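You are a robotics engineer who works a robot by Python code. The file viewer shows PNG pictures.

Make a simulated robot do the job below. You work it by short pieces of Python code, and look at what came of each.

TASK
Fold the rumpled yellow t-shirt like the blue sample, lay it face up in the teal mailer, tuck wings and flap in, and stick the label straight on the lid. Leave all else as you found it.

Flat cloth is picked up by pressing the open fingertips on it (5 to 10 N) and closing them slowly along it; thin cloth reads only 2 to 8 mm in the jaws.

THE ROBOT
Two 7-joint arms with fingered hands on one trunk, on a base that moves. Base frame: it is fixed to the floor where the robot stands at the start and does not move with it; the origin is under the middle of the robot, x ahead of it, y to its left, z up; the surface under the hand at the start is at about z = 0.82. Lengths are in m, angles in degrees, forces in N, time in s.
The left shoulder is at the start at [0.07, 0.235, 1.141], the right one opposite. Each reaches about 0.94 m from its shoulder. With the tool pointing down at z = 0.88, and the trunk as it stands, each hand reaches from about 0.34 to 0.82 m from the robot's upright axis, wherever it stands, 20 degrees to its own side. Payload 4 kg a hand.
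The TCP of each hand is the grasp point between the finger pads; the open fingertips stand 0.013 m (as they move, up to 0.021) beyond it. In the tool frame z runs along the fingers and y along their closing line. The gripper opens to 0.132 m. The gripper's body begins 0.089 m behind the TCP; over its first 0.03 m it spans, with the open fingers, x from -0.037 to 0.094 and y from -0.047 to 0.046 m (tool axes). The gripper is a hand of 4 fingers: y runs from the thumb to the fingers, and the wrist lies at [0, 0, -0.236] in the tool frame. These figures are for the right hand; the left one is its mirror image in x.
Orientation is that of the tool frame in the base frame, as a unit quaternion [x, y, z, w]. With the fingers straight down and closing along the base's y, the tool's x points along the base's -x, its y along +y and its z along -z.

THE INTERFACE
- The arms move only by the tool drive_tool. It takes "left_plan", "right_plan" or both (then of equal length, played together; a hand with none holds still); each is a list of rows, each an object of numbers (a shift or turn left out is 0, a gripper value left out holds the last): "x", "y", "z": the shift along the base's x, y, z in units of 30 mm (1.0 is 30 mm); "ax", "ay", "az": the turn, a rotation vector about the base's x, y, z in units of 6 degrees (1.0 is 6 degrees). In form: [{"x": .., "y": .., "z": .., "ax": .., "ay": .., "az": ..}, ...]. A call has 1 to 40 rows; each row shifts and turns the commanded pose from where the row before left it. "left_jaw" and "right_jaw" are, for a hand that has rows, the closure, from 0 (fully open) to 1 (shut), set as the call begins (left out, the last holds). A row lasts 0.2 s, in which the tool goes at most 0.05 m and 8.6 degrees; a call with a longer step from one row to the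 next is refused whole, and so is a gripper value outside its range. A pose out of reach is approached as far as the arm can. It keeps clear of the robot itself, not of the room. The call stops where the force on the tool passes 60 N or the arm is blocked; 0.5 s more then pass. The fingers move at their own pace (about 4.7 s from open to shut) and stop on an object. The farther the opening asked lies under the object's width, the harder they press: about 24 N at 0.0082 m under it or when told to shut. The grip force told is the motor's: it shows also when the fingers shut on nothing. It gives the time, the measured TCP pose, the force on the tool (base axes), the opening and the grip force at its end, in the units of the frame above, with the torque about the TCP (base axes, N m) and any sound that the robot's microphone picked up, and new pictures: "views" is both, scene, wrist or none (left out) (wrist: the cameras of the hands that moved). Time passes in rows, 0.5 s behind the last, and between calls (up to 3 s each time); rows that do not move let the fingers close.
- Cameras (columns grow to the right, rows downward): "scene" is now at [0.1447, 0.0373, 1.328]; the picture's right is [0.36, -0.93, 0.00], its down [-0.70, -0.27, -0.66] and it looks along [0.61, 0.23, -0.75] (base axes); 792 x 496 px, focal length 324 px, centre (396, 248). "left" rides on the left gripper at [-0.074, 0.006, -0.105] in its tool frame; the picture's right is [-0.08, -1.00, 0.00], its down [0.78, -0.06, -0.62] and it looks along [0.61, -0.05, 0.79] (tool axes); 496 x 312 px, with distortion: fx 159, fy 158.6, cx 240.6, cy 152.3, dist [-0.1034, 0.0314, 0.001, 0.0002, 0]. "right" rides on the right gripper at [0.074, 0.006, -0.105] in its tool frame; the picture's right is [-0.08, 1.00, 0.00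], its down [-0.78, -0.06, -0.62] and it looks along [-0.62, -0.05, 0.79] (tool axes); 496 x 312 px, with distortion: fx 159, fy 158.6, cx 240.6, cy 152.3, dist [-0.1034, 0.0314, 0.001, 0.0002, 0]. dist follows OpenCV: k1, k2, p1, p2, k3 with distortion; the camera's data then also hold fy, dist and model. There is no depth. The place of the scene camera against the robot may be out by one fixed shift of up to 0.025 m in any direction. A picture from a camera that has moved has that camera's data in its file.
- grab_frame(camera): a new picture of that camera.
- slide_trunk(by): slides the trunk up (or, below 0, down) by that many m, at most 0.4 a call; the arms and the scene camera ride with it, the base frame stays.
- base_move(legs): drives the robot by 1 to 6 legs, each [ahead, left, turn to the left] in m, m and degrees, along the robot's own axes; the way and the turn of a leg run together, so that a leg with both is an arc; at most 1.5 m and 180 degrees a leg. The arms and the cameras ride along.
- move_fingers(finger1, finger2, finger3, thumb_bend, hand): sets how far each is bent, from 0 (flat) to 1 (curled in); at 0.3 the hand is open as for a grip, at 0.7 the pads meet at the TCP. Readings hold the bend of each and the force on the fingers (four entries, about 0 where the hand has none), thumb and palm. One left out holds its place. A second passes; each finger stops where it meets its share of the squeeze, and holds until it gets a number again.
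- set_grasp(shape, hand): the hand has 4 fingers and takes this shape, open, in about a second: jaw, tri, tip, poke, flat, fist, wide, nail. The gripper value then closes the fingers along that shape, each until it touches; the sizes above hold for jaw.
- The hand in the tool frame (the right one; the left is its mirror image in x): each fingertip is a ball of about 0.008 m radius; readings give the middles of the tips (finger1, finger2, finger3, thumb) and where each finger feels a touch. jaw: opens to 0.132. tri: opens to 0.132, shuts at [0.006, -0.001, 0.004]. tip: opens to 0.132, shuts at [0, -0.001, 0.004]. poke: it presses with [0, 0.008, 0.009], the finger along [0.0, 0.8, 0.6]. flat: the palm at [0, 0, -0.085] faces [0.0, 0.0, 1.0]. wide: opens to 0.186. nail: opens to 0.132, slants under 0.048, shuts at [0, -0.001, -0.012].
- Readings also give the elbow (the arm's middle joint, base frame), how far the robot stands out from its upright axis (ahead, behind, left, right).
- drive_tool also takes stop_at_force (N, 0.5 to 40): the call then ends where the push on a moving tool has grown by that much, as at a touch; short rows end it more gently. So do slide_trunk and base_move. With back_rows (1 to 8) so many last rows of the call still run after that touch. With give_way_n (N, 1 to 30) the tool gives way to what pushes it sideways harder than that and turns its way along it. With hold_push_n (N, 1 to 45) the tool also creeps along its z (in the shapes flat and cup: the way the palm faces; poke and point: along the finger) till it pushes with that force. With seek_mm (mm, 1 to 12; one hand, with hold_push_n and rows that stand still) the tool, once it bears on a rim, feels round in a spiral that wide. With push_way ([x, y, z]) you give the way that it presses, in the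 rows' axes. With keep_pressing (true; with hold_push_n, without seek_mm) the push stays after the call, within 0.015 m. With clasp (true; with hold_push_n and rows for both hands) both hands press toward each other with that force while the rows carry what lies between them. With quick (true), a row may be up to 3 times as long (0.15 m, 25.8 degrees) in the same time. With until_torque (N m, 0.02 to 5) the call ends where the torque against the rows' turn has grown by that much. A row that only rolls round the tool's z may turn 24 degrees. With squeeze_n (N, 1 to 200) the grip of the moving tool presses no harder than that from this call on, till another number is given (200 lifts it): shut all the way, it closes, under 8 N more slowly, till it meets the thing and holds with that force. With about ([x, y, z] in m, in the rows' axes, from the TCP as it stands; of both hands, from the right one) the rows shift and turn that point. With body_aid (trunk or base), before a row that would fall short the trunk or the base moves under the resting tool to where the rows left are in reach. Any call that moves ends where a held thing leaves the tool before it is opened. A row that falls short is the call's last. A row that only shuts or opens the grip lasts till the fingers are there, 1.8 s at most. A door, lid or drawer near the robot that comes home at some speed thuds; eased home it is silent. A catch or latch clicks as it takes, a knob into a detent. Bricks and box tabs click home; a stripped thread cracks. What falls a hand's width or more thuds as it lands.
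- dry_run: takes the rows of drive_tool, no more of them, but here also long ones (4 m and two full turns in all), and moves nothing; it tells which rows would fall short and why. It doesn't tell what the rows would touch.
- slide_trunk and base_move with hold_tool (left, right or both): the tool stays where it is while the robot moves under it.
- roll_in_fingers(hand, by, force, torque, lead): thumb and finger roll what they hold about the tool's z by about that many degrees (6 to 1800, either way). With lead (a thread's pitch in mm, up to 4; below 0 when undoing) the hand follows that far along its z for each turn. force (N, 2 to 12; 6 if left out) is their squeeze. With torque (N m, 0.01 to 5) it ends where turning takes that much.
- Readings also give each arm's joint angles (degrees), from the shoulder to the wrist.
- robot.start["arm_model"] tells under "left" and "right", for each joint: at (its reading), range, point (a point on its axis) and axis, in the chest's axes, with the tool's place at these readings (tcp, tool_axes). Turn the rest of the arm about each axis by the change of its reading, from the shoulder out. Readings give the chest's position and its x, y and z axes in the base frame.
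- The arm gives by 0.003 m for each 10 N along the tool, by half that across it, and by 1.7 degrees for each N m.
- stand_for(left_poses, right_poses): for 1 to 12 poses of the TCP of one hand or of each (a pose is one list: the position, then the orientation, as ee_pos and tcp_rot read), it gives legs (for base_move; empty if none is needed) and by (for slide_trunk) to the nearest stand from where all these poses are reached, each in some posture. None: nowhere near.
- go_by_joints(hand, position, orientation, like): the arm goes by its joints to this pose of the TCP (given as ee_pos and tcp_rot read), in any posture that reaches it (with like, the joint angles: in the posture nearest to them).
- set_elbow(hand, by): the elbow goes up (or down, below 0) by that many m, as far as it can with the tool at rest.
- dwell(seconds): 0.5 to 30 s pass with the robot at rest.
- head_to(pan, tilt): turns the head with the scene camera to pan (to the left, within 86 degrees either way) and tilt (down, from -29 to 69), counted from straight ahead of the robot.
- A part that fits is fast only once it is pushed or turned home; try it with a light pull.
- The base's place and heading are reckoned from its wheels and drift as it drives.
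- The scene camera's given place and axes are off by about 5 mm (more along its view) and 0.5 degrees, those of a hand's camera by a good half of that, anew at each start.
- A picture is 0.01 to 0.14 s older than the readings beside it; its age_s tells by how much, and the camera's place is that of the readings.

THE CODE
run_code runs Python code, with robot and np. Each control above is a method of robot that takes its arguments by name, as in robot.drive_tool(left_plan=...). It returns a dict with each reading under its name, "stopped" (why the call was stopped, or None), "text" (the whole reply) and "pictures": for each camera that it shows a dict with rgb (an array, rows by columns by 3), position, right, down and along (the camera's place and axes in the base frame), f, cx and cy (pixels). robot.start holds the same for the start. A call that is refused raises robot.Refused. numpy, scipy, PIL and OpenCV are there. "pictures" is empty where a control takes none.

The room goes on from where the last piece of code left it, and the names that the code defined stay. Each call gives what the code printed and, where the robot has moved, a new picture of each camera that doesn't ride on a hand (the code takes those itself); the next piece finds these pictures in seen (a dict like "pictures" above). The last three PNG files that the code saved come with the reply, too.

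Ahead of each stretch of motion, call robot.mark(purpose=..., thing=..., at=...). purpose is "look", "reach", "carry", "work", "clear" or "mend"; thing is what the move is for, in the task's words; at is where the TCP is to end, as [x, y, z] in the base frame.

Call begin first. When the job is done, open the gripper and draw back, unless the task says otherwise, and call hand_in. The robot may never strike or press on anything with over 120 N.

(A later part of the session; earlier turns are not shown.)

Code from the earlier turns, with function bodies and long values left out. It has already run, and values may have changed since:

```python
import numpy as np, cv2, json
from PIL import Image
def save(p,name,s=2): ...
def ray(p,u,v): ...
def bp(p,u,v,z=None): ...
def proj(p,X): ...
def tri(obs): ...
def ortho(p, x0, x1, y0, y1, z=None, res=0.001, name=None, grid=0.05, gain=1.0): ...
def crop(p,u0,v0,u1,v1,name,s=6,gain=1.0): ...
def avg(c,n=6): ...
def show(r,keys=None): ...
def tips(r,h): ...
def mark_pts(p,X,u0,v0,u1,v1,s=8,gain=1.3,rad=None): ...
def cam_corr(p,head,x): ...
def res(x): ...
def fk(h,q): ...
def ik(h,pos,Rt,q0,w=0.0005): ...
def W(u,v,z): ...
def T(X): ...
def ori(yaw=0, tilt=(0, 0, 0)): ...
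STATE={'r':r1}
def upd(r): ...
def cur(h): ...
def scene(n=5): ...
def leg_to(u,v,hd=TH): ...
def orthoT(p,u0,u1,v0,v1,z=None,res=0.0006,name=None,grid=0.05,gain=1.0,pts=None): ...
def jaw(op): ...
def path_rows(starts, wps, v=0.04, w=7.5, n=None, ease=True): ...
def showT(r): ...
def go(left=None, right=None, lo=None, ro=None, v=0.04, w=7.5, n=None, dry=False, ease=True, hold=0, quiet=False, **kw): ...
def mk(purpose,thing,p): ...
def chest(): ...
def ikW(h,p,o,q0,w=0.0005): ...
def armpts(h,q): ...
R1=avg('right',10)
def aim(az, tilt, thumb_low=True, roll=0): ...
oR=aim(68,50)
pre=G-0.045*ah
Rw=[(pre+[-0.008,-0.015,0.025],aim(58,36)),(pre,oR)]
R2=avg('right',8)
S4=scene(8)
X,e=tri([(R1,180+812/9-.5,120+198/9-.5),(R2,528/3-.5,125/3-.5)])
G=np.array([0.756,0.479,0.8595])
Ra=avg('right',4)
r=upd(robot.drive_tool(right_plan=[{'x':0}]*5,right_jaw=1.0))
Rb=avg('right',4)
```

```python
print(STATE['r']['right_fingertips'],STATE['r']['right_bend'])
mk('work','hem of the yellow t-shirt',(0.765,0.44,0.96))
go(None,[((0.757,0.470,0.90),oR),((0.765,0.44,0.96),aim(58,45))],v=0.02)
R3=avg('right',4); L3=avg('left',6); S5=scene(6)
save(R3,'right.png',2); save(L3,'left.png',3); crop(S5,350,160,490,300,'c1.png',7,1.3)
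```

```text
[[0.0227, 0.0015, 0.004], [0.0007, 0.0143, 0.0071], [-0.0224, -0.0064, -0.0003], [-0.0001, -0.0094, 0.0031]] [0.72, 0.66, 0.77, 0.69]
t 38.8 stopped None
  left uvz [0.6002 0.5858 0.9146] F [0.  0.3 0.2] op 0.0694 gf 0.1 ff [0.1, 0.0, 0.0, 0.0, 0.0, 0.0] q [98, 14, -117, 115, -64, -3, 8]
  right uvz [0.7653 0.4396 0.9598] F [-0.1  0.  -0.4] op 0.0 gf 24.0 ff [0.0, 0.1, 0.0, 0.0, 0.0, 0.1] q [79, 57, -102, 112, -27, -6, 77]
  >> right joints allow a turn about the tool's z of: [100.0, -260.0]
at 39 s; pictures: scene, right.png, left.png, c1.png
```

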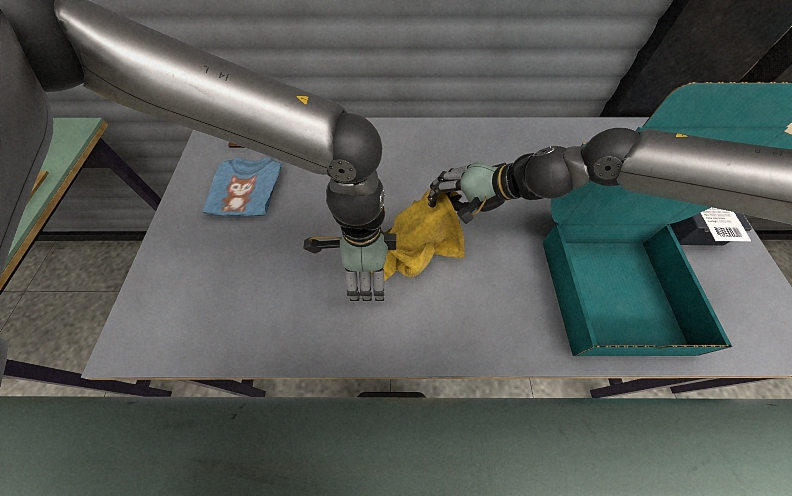

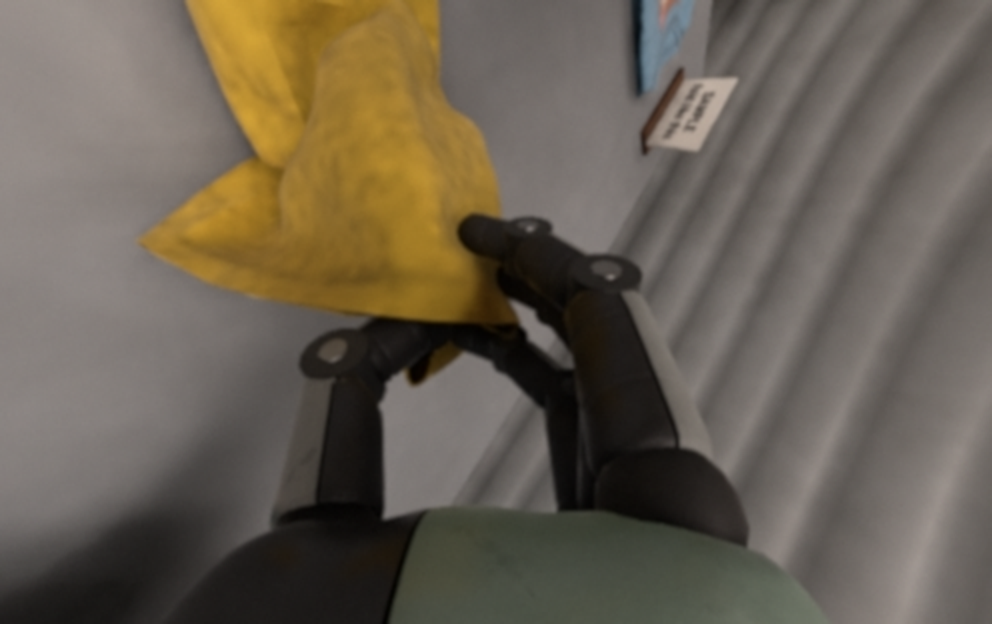

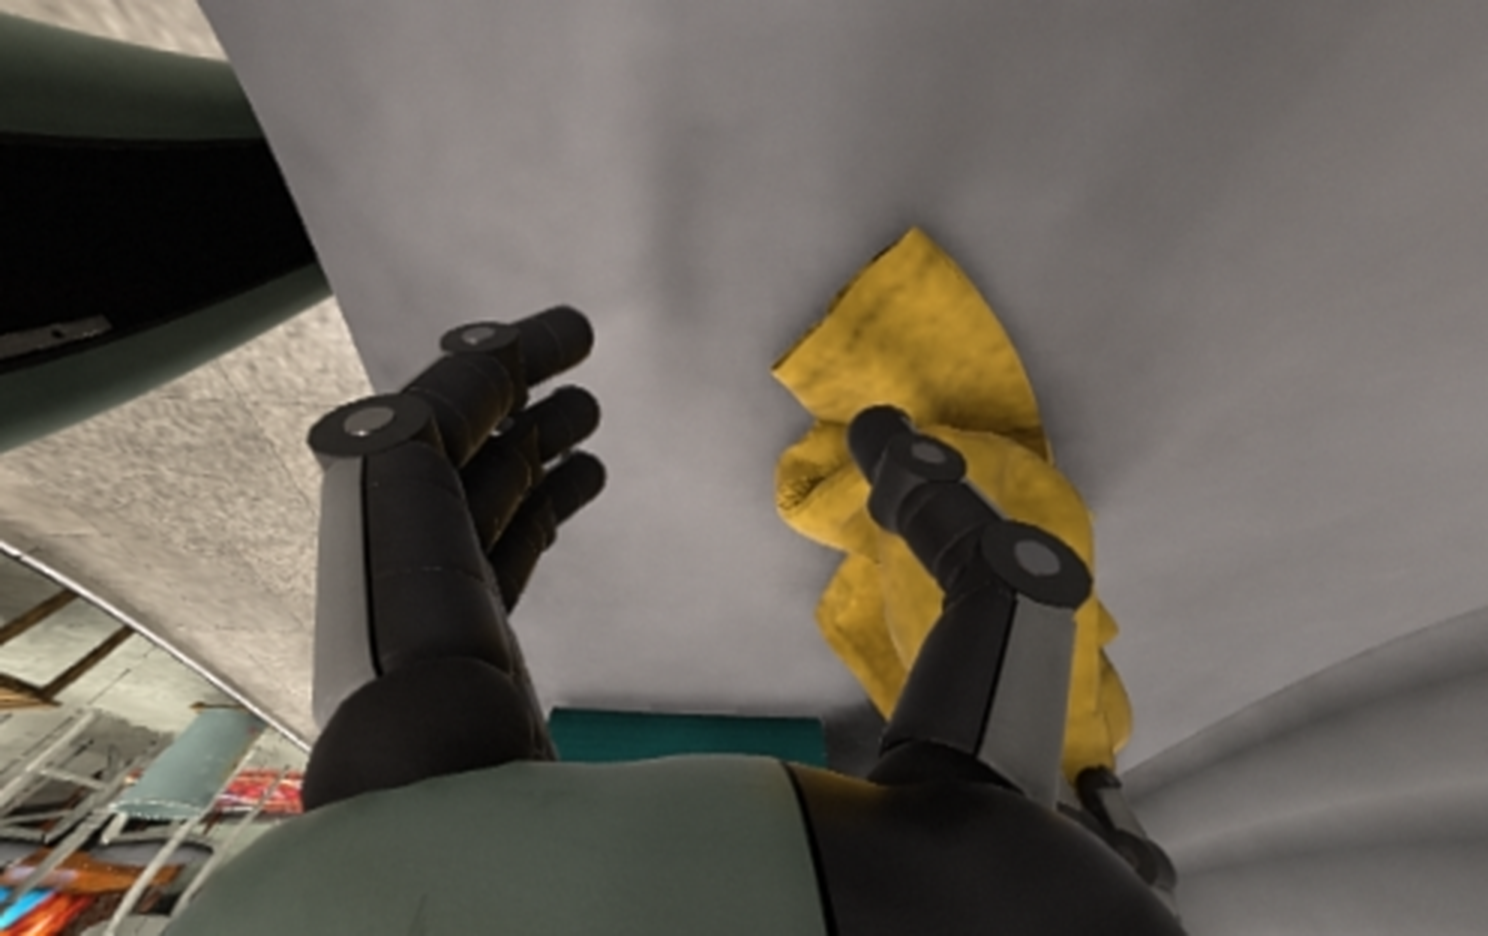

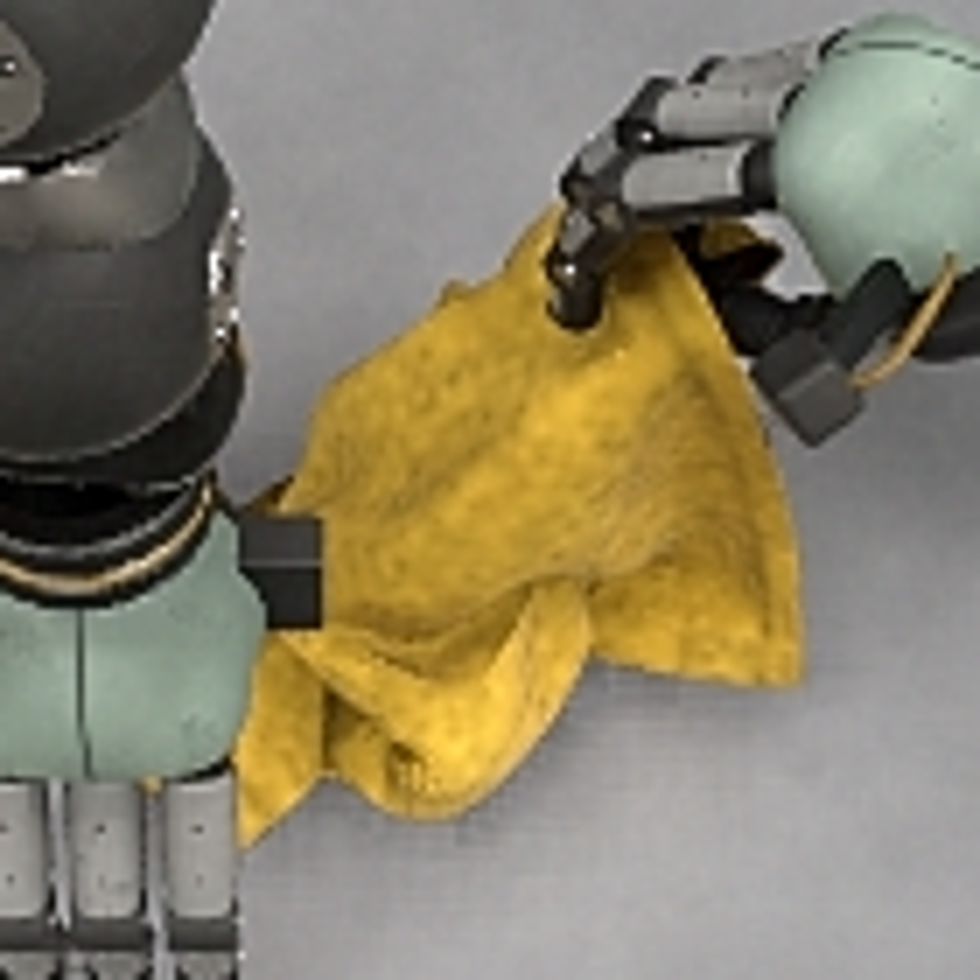

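```python
for obs in ([(S5,463.8,257.4),(R3,68.5,120.5),(L3,271.2,204.5)],[(R3,68.5,120.5),(L3,271.2,204.5)],[(S5,463.8,257.4),(L3,271.2,204.5)]):
    X,e=tri(obs); print(T(X),np.round(e,4))
X,e=tri([(S5,350+592/7-.5,160+660/7-.5),(R3,255/2,155/2),(L3,848/3,555/3)]); print('seam',T(X),np.round(e,4))
crop(L3,250,130,340,250,'c1.png',8,1.3); crop(R3,55,0,280,200,'c2.png',5,1.3)
orthoT(S5,0.55,0.9,0.3,0.7,z=0.825,res=0.0004,name='o.png',gain=1.3)
```

```text
[0.6886 0.3695 0.8243] [0.0024 0.0037 0.0054]
[0.6884 0.3669 0.8215] [0.0043 0.0043]
[0.6851 0.3724 0.8274] [0.0033 0.0033]
seam [0.699  0.4377 0.825 ] [0.0029 0.0074 0.0076]
at 39 s; pictures: c1.png, c2.png, o.png
```

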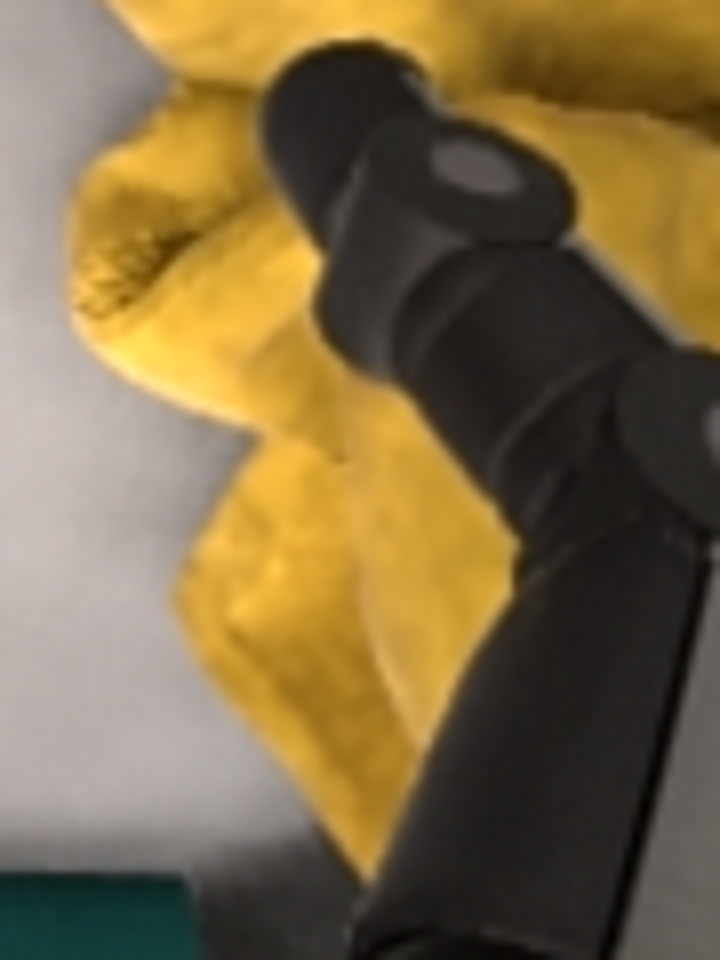

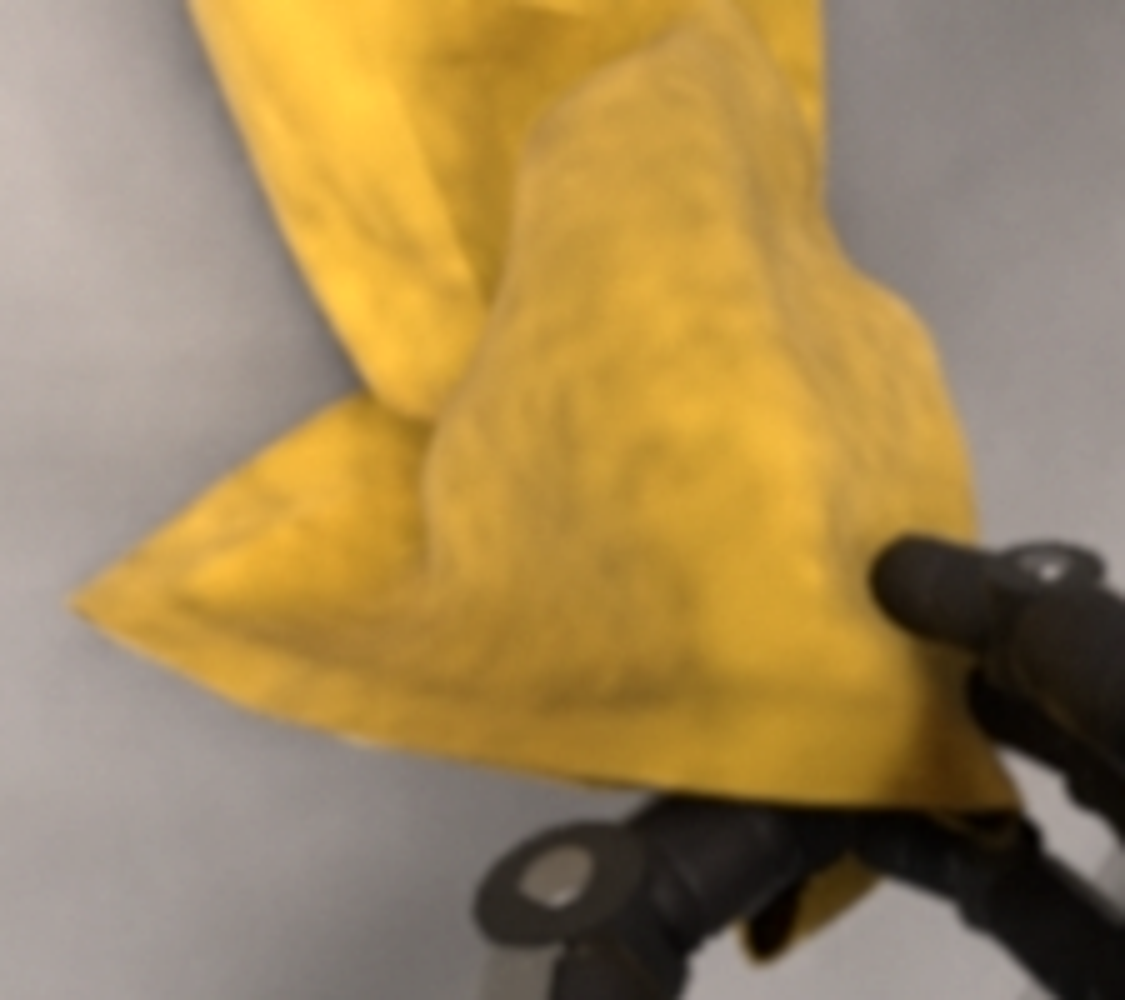

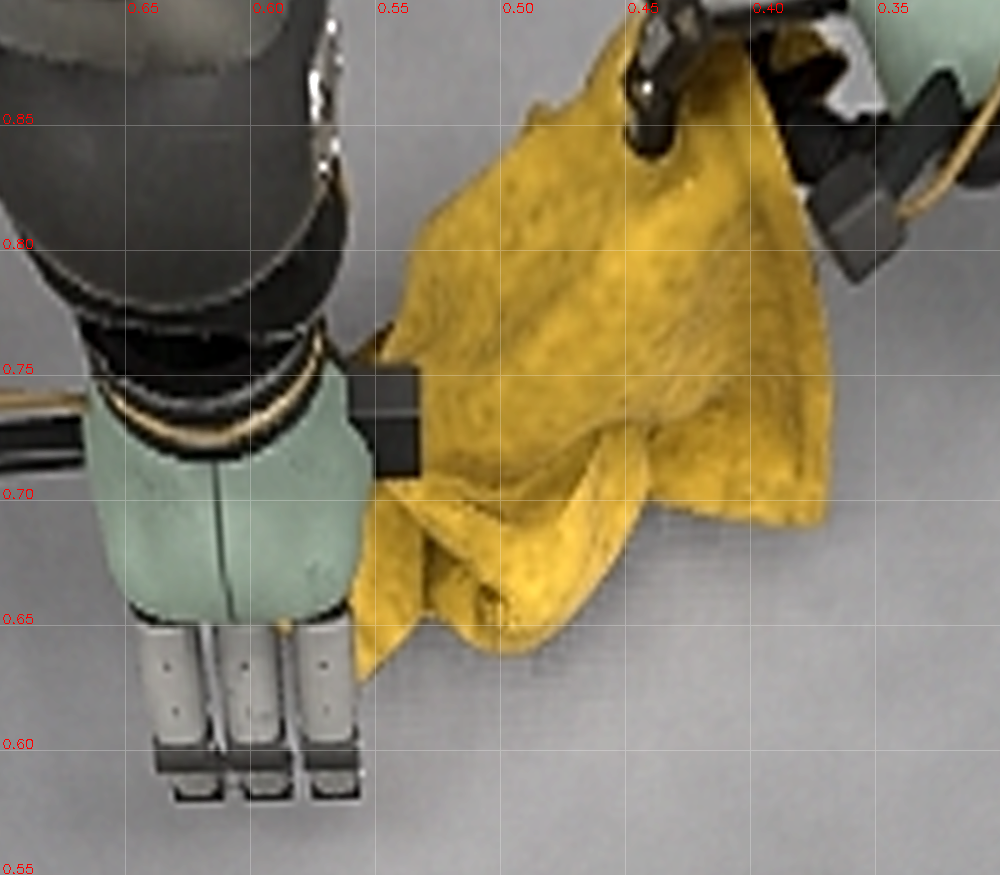

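```python
Rw=[((0.76,0.44,1.03),aim(35,42)),((0.74,0.44,1.11),aim(0,40))]
Lw=[((0.59,0.62,0.925),ori(0)),((0.58,0.66,0.94),ori(0,(-25,0,0)))]
d=go(Lw,Rw,dry=True,v=0.025)
if 'short' not in d['text']:
    mk('work','hem of the yellow t-shirt',Rw[-1][0])
    go(Lw,Rw,v=0.025,lo=0.05)
    R3=avg('right',4); L3=avg('left',6); S5=scene(6)
    save(R3,'right.png',2); save(L3,'left.png',3); crop(S5,320,110,520,310,'c1.png',5,1.3)
```

```text
11 rows: right hand would fall short: row 9, 10, 11 (row 9: joint 5, 7 at its end (1 is at the shoulder); short by 0.004 m and 2.0 degrees; another posture of the arm reaches the last pose; with body_aid the robot looks for a place from which the rows are in reach)
left fingertips at the last pose, as now bent (base frame): [[0.459, 0.734, 0.925], [0.461, 0.714, 0.935], [0.464, 0.693, 0.945], [0.547, 0.724, 0.936]]
right fingertips at the last pose, as now bent (base frame): [[0.688, 0.543, 1.108], [0.702, 0.522, 1.114], [0.684, 0.496, 1.106], [0.682, 0.519, 1.102]]
at 39 s; pictures: scene
```

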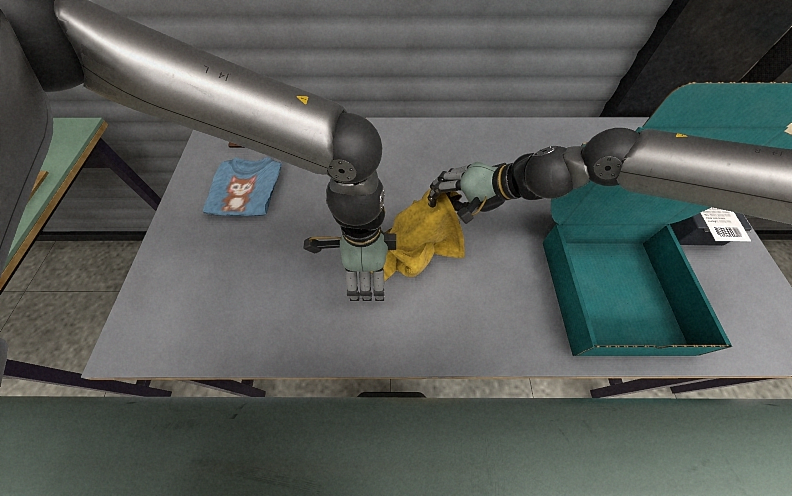

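```python
q0=STATE['r']['right_joint angles']
for p in [(0.74,0.44,1.11),(0.85,0.44,1.2),(0.7,0.44,1.0),(0.6,0.44,0.86),(0.52,0.44,0.85)]:
    for az,t in [(0,0),(0,20),(25,20),(25,40),(45,40)]:
        q,e,a=ikW('right',p,aim(az,t),q0); print(p,az,t,q.round(),round(e,3),round(a,1))
```

```text
(0.74, 0.44, 1.11) 0 0 [ 115.   22. -107.   95.  -81.   22.  161.] 0.0 0.0
(0.74, 0.44, 1.11) 0 20 [110.  31. -98. 112. -81.  -1. 169.] 0.006 3.5
(0.74, 0.44, 1.11) 25 20 [110.  36. -99. 116. -75.  -1. 146.] 0.0 0.0
(0.74, 0.44, 1.11) 25 40 [104.  47. -97. 131. -65. -25. 146.] 0.0 0.0
(0.74, 0.44, 1.11) 45 40 [ 99.  56. -94. 127. -54. -11. 114.] 0.0 0.0
(0.85, 0.44, 1.2) 0 0 [ 123.    1. -130.   54.  -81.   49.  135.] 0.0 0.0
(0.85, 0.44, 1.2) 0 20 [ 119.   20. -103.   84.  -81.    9.  154.] 0.0 0.0
(0.85, 0.44, 1.2) 25 20 [115.  26. -98.  85. -79.  11. 126.] 0.0 0.0
(0.85, 0.44, 1.2) 25 40 [109.  41. -92. 107. -66. -10. 132.] 0.0 0.0
(0.85, 0.44, 1.2) 45 40 [107.  45. -92. 102. -59.   4. 107.] 0.0 0.0
(0.7, 0.44, 1.0) 0 0 [  99.   26. -103.  103.  -80.    6.  167.] 0.0 0.0
(0.7, 0.44, 1.0) 0 20 [ 90.  35. -93. 119. -81. -20. 169.] 0.01 5.4
(0.7, 0.44, 1.0) 25 20 [  98.   37. -104.  122.  -69.  -17.  148.] 0.0 0.0
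(0.7, 0.44, 1.0) 25 40 [  87.   49. -102.  134.  -54.  -44.  136.] 0.0 0.0
(0.7, 0.44, 1.0) 45 40 [  85.   59. -101.  130.  -40.  -26.  103.] 0.0 0.0
(0.6, 0.44, 0.86) 0 0 [ 71.  31. -95. 112. -81. -20. 169.] 0.003 1.7
(0.6, 0.44, 0.86) 0 20 [ 57.  37. -88. 124. -81. -51. 169.] 0.008 4.7
(0.6, 0.44, 0.86) 25 20 [  76.   38. -109.  127.  -61.  -43.  145.] 0.0 0.0
(0.6, 0.44, 0.86) 25 40 [  55.   54. -116.  132.   14.  -61.   71.] 0.0 0.0
(0.6, 0.44, 0.86) 45 40 [  60.   61. -112.  130.   -4.  -39.   69.] 0.0 0.0
(0.52, 0.44, 0.85) 0 0 [ 60.  37. -91. 123. -81. -28. 169.] 0.012 6.8
(0.52, 0.44, 0.85) 0 20 [ 12.  41. -75. 135.  28. -94.  52.] 0.0 0.0
(0.52, 0.44, 0.85) 25 20 [  71.   34. -114.  135.  -68.  -55.  160.] 0.0 0.0
(0.52, 0.44, 0.85) 25 40 [  27.   51. -111.  136.   61.  -57.   20.] 0.0 0.0
(0.52, 0.44, 0.85) 45 40 [  47.   63. -117.  136.   17.  -44.   47.] 0.0 0.0
at 39 s; pictures: none, as the robot has not moved
```

```python
Rw=[((0.775,0.48,1.04),aim(60,40)),((0.79,0.55,1.12),aim(62,35))]
Lw=[((0.585,0.59,0.93),ori(45,(0,-10,0))),((0.60,0.56,0.94),ori(90,(0,-35,0)))]
d=go(Lw,Rw,dry=True,v=0.025)
if 'short' not in d['text']:
    mk('work','hem of the yellow t-shirt',Rw[-1][0])
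    go(Lw,Rw,v=0.025,lo=0.05)
    R3=avg('right',4); L3=avg('left',6); S5=scene(6)
    save(R3,'right.png',2); save(L3,'left.png',3); crop(S5,300,110,500,310,'c1.png',5,1.3)
```

```text
16 rows: every row is in reach
left fingertips at the last pose, as now bent (base frame): [[0.523, 0.579, 0.923], [0.542, 0.582, 0.936], [0.56, 0.584, 0.949], [0.531, 0.667, 0.937]]
right fingertips at the last pose, as now bent (base frame): [[0.704, 0.647, 1.118], [0.73, 0.65, 1.123], [0.743, 0.621, 1.116], [0.722, 0.629, 1.113]]
t 43.1 stopped None
  left uvz [0.6004 0.5589 0.9395] F [-0.3  0.3 -0.3] op 0.0494 gf 0.1 ff [0.0, 0.0, 0.1, 0.0, 0.0, 0.0] q [106, -15, -126, 129, -78, -34, 146]
  right uvz [0.7903 0.5505 1.1201] F [-0.3 -0.3 -0.6] op 0.0 gf 24.0 ff [0.0, 0.1, 0.0, 0.0, 0.1, 0.1] q [100, 34, -93, 104, -56, 2, 102]
  >> left joints allow a turn about the tool's z of: [120.0, -20.0]
  >> right joints allow a turn about the tool's z of: [80.0, -290.0]
at 44 s; pictures: scene, right.png, left.png, c1.png
```

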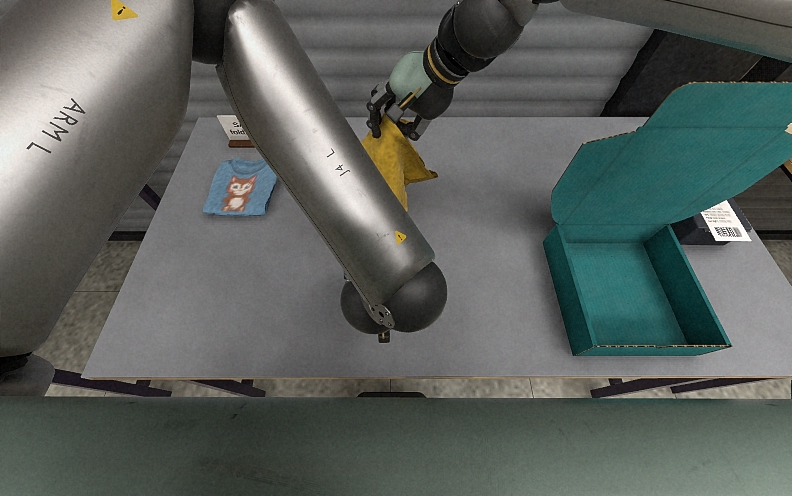

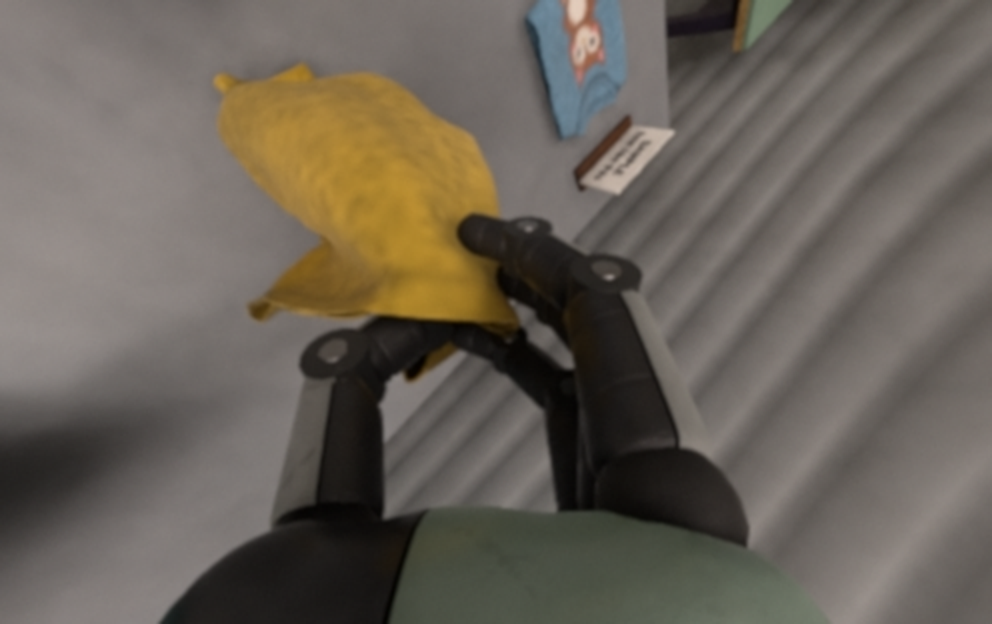

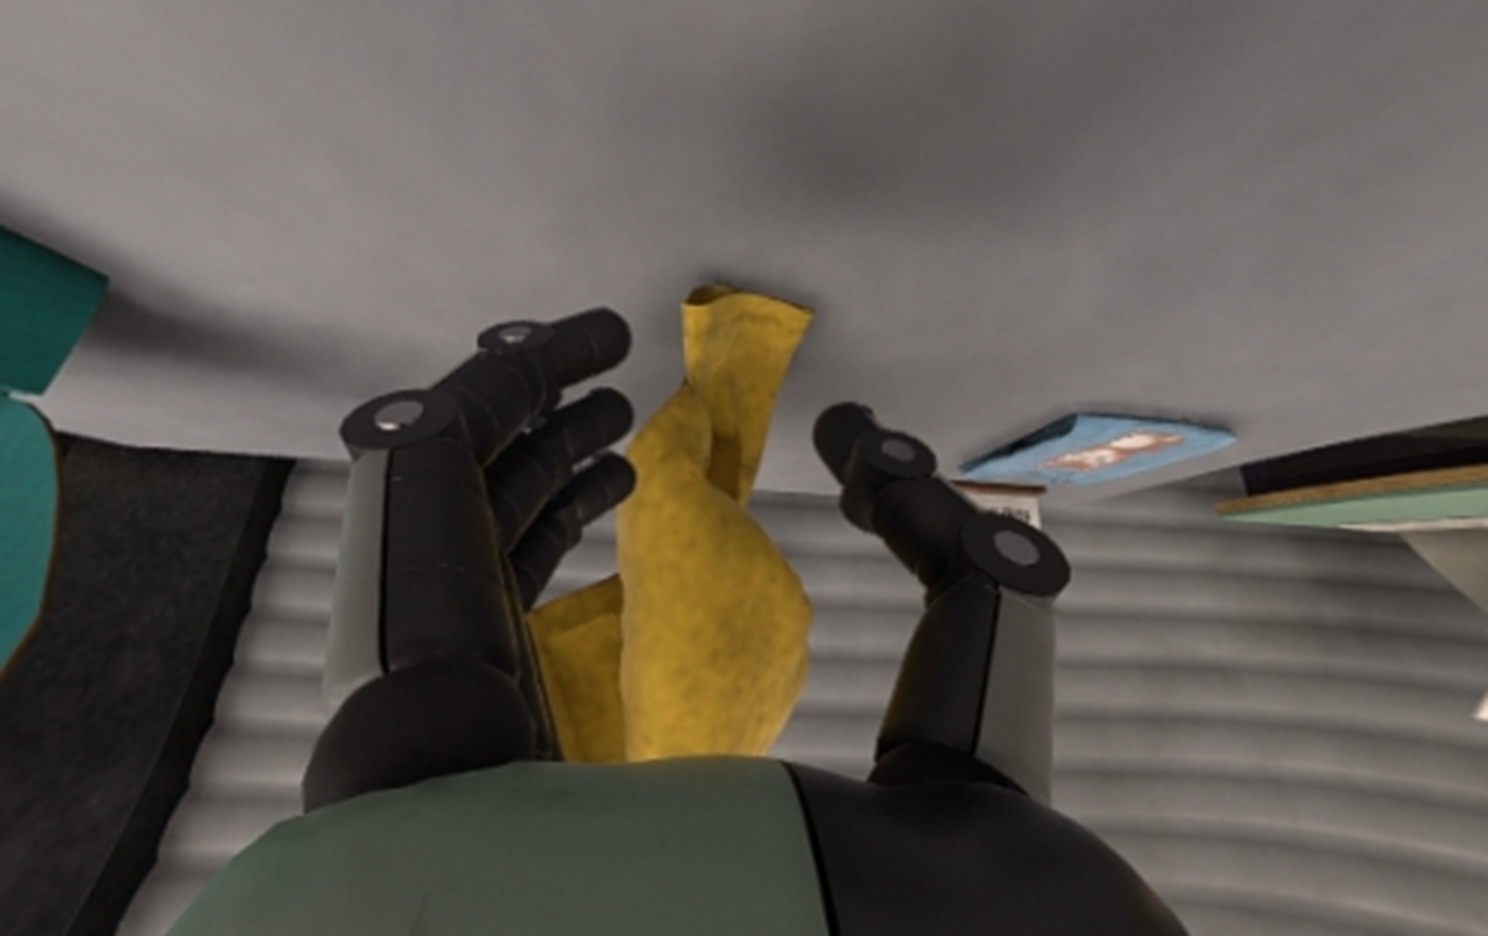

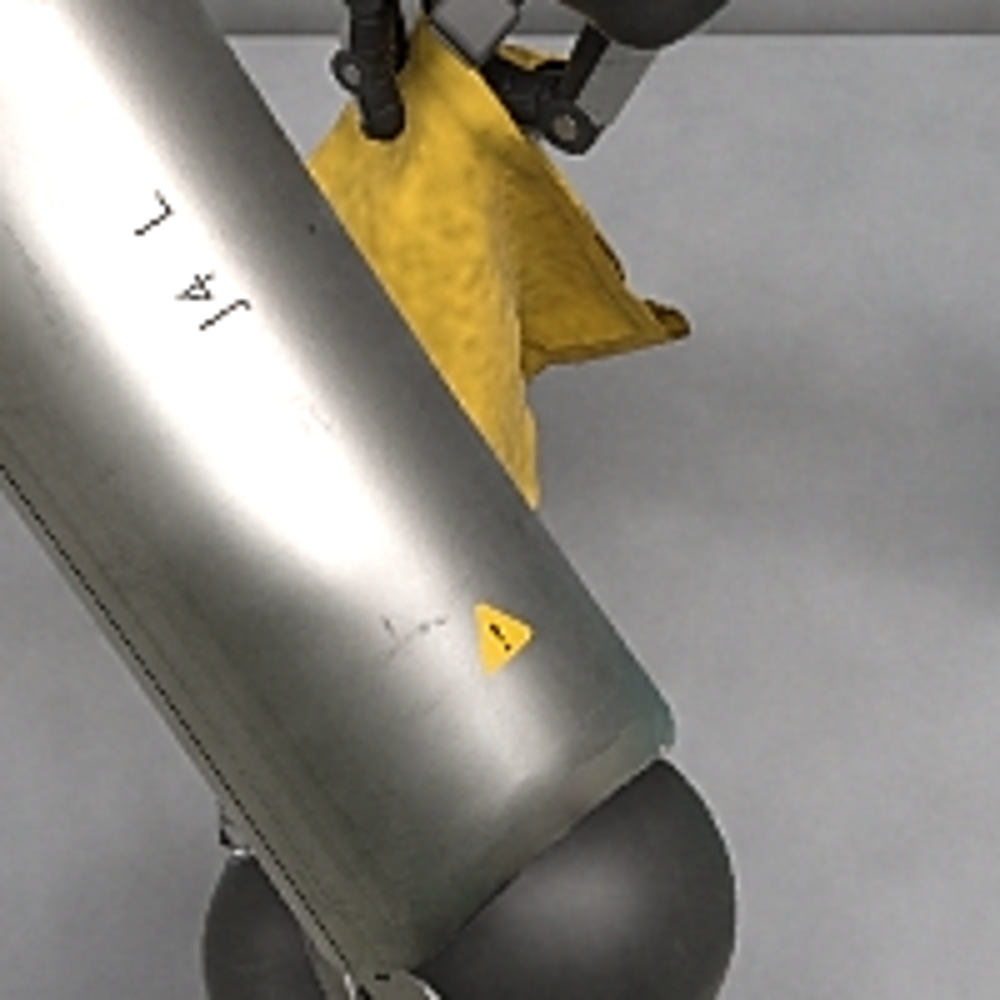

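```python
for obs in ([(S5,436.5,175.5),(R3,127,157),(L3,175.2,203.5)],[(S5,436.5,175.5),(R3,127,157)],[(S5,436.5,175.5),(L3,175.2,203.5)]):
    X,e=tri(obs); print(T(X),np.round(e,4))
X,e=tri([(S5,300+535/5-.5,110+375/5-.5),(R3,328/2,238/2),(L3,620/3,575/3)]); print('seam',T(X),np.round(e,4))
R3=avg('right',10); S5=scene(10)
crop(R3,100,90,290,210,'c2.png',7,1.7); crop(S5,355,85,455,195,'c1.png',10,1.5)
crop(L3,160,85,290,260,'c3.png',6,1.5)
```

```text
[0.7817 0.4512 0.9991] [0.001  0.0058 0.0058]
[0.775  0.4514 1.0092] [0.0014 0.0014]
[0.7861 0.4529 0.997 ] [0.0025 0.0025]
seam [0.7878 0.5109 0.9709] [0.0038 0.003  0.0014]
at 44 s; pictures: c2.png, c1.png, c3.png
```

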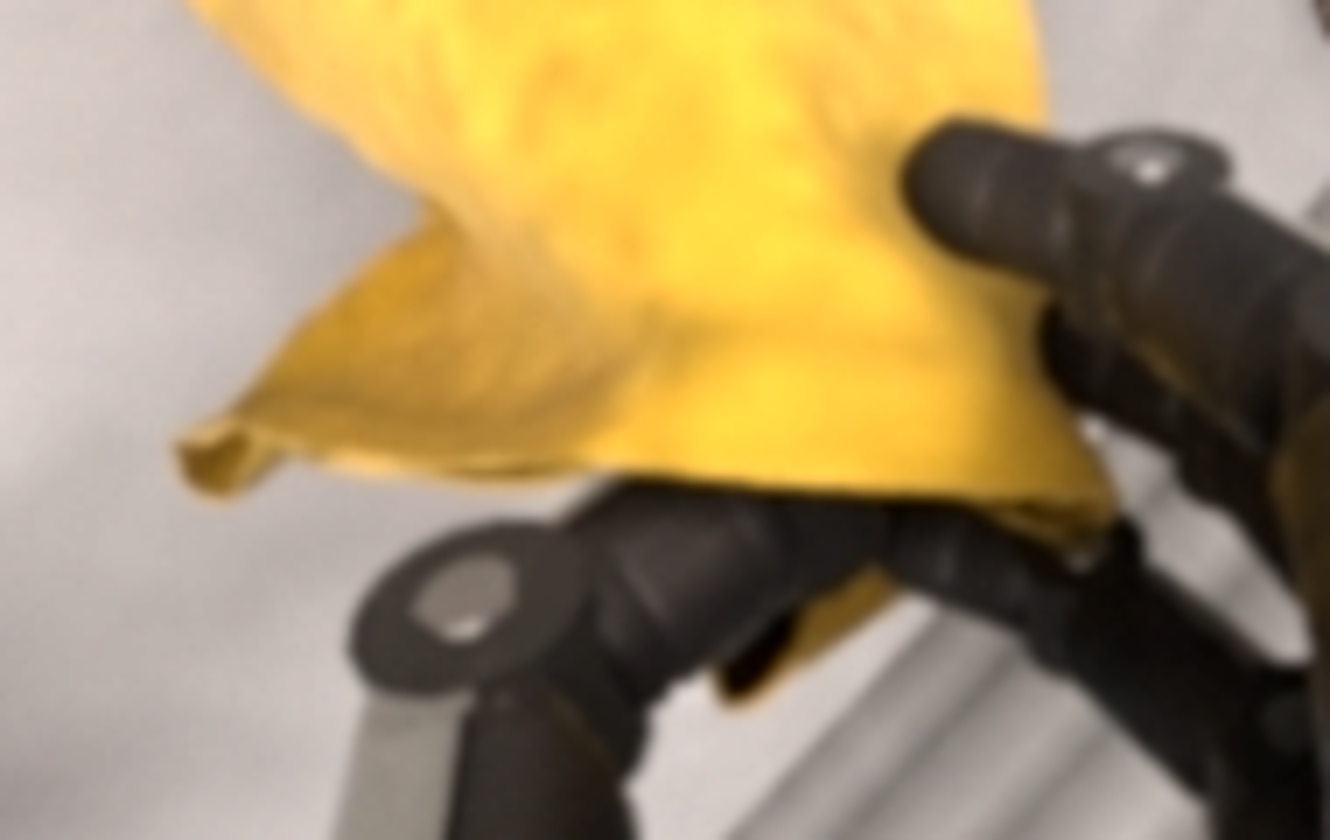

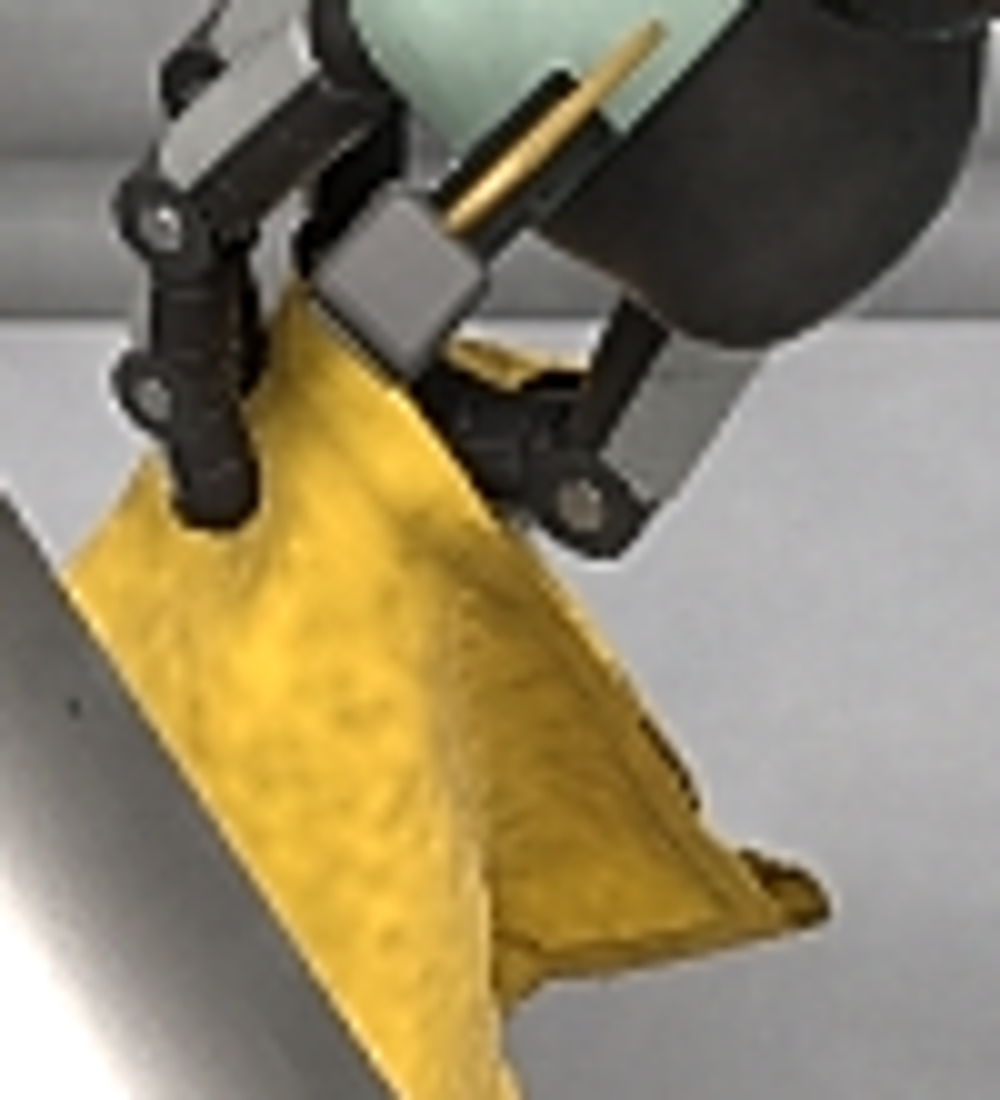

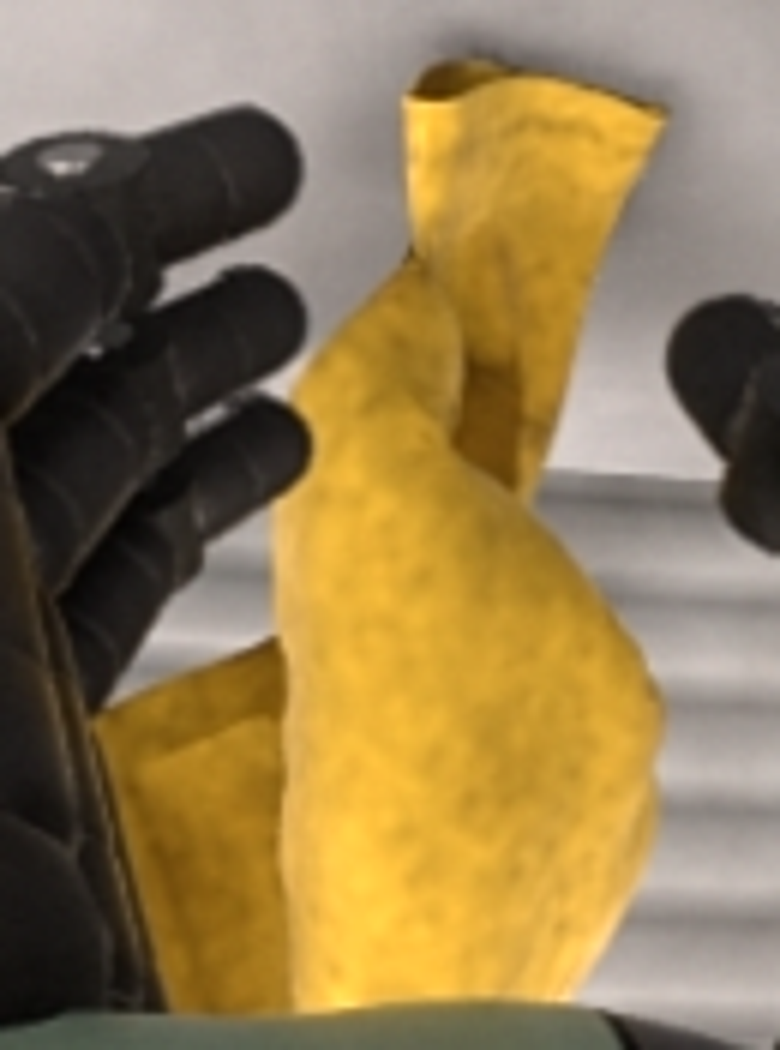

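```python
Rw=[((0.77,0.52,1.14),ori(-60,(22,-10,0))),((0.75,0.48,1.15),ori(0,(15,-8,0))),((0.73,0.46,1.15),ori(60,(12,-8,0)))]
Lw=[((0.60,0.62,0.96),ori(60,(-10,-22,0))),((0.64,0.68,0.99),ori(28,(-30,-10,0))),((0.70,0.68,1.0),ori(0,(-55,0,0)))]
d=go(Lw,Rw,dry=True,v=0.025)
if 'short' not in d['text']:
    mk('mend','hem of the yellow t-shirt',Lw[-1][0])
    go(Lw,Rw,v=0.025,hold=3)
    R3=avg('right',4); L3=avg('left',6); S5=scene(6)
    save(R3,'right.png',2); save(L3,'left.png',3); crop(S5,300,90,520,310,'c1.png',5,1.3)
```

```text
28 rows: every row is in reach
left fingertips at the last pose, as now bent (base frame): [[0.586, 0.76, 0.979], [0.587, 0.747, 0.998], [0.588, 0.734, 1.016], [0.654, 0.755, 0.998]]
right fingertips at the last pose, as now bent (base frame): [[0.695, 0.528, 1.146], [0.67, 0.527, 1.14], [0.656, 0.553, 1.152], [0.678, 0.547, 1.15]]
t 50.7 stopped None
  left uvz [0.6999 0.6807 1.    ] F [ 1.7 -0.9 -0.1] op 0.0494 gf 0.0 ff [0.0, 0.0, 0.1, 0.0, 0.0, 0.0] q [96, 60, -122, 106, -21, 33, -35]
  right uvz [0.7297 0.4595 1.1499] F [-0.1  0.  -0.4] op 0.0 gf 23.7 ff [0.0, 0.1, 0.0, 0.1, 0.1, 0.0] q [130, 31, -119, 111, -57, 23, -67]
  >> left joints allow a turn about the tool's z of: [140.0, -220.0]
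  >> right joints allow a turn about the tool's z of: [240.0, -110.0]
at 51 s; pictures: scene, right.png, left.png, c1.png
```

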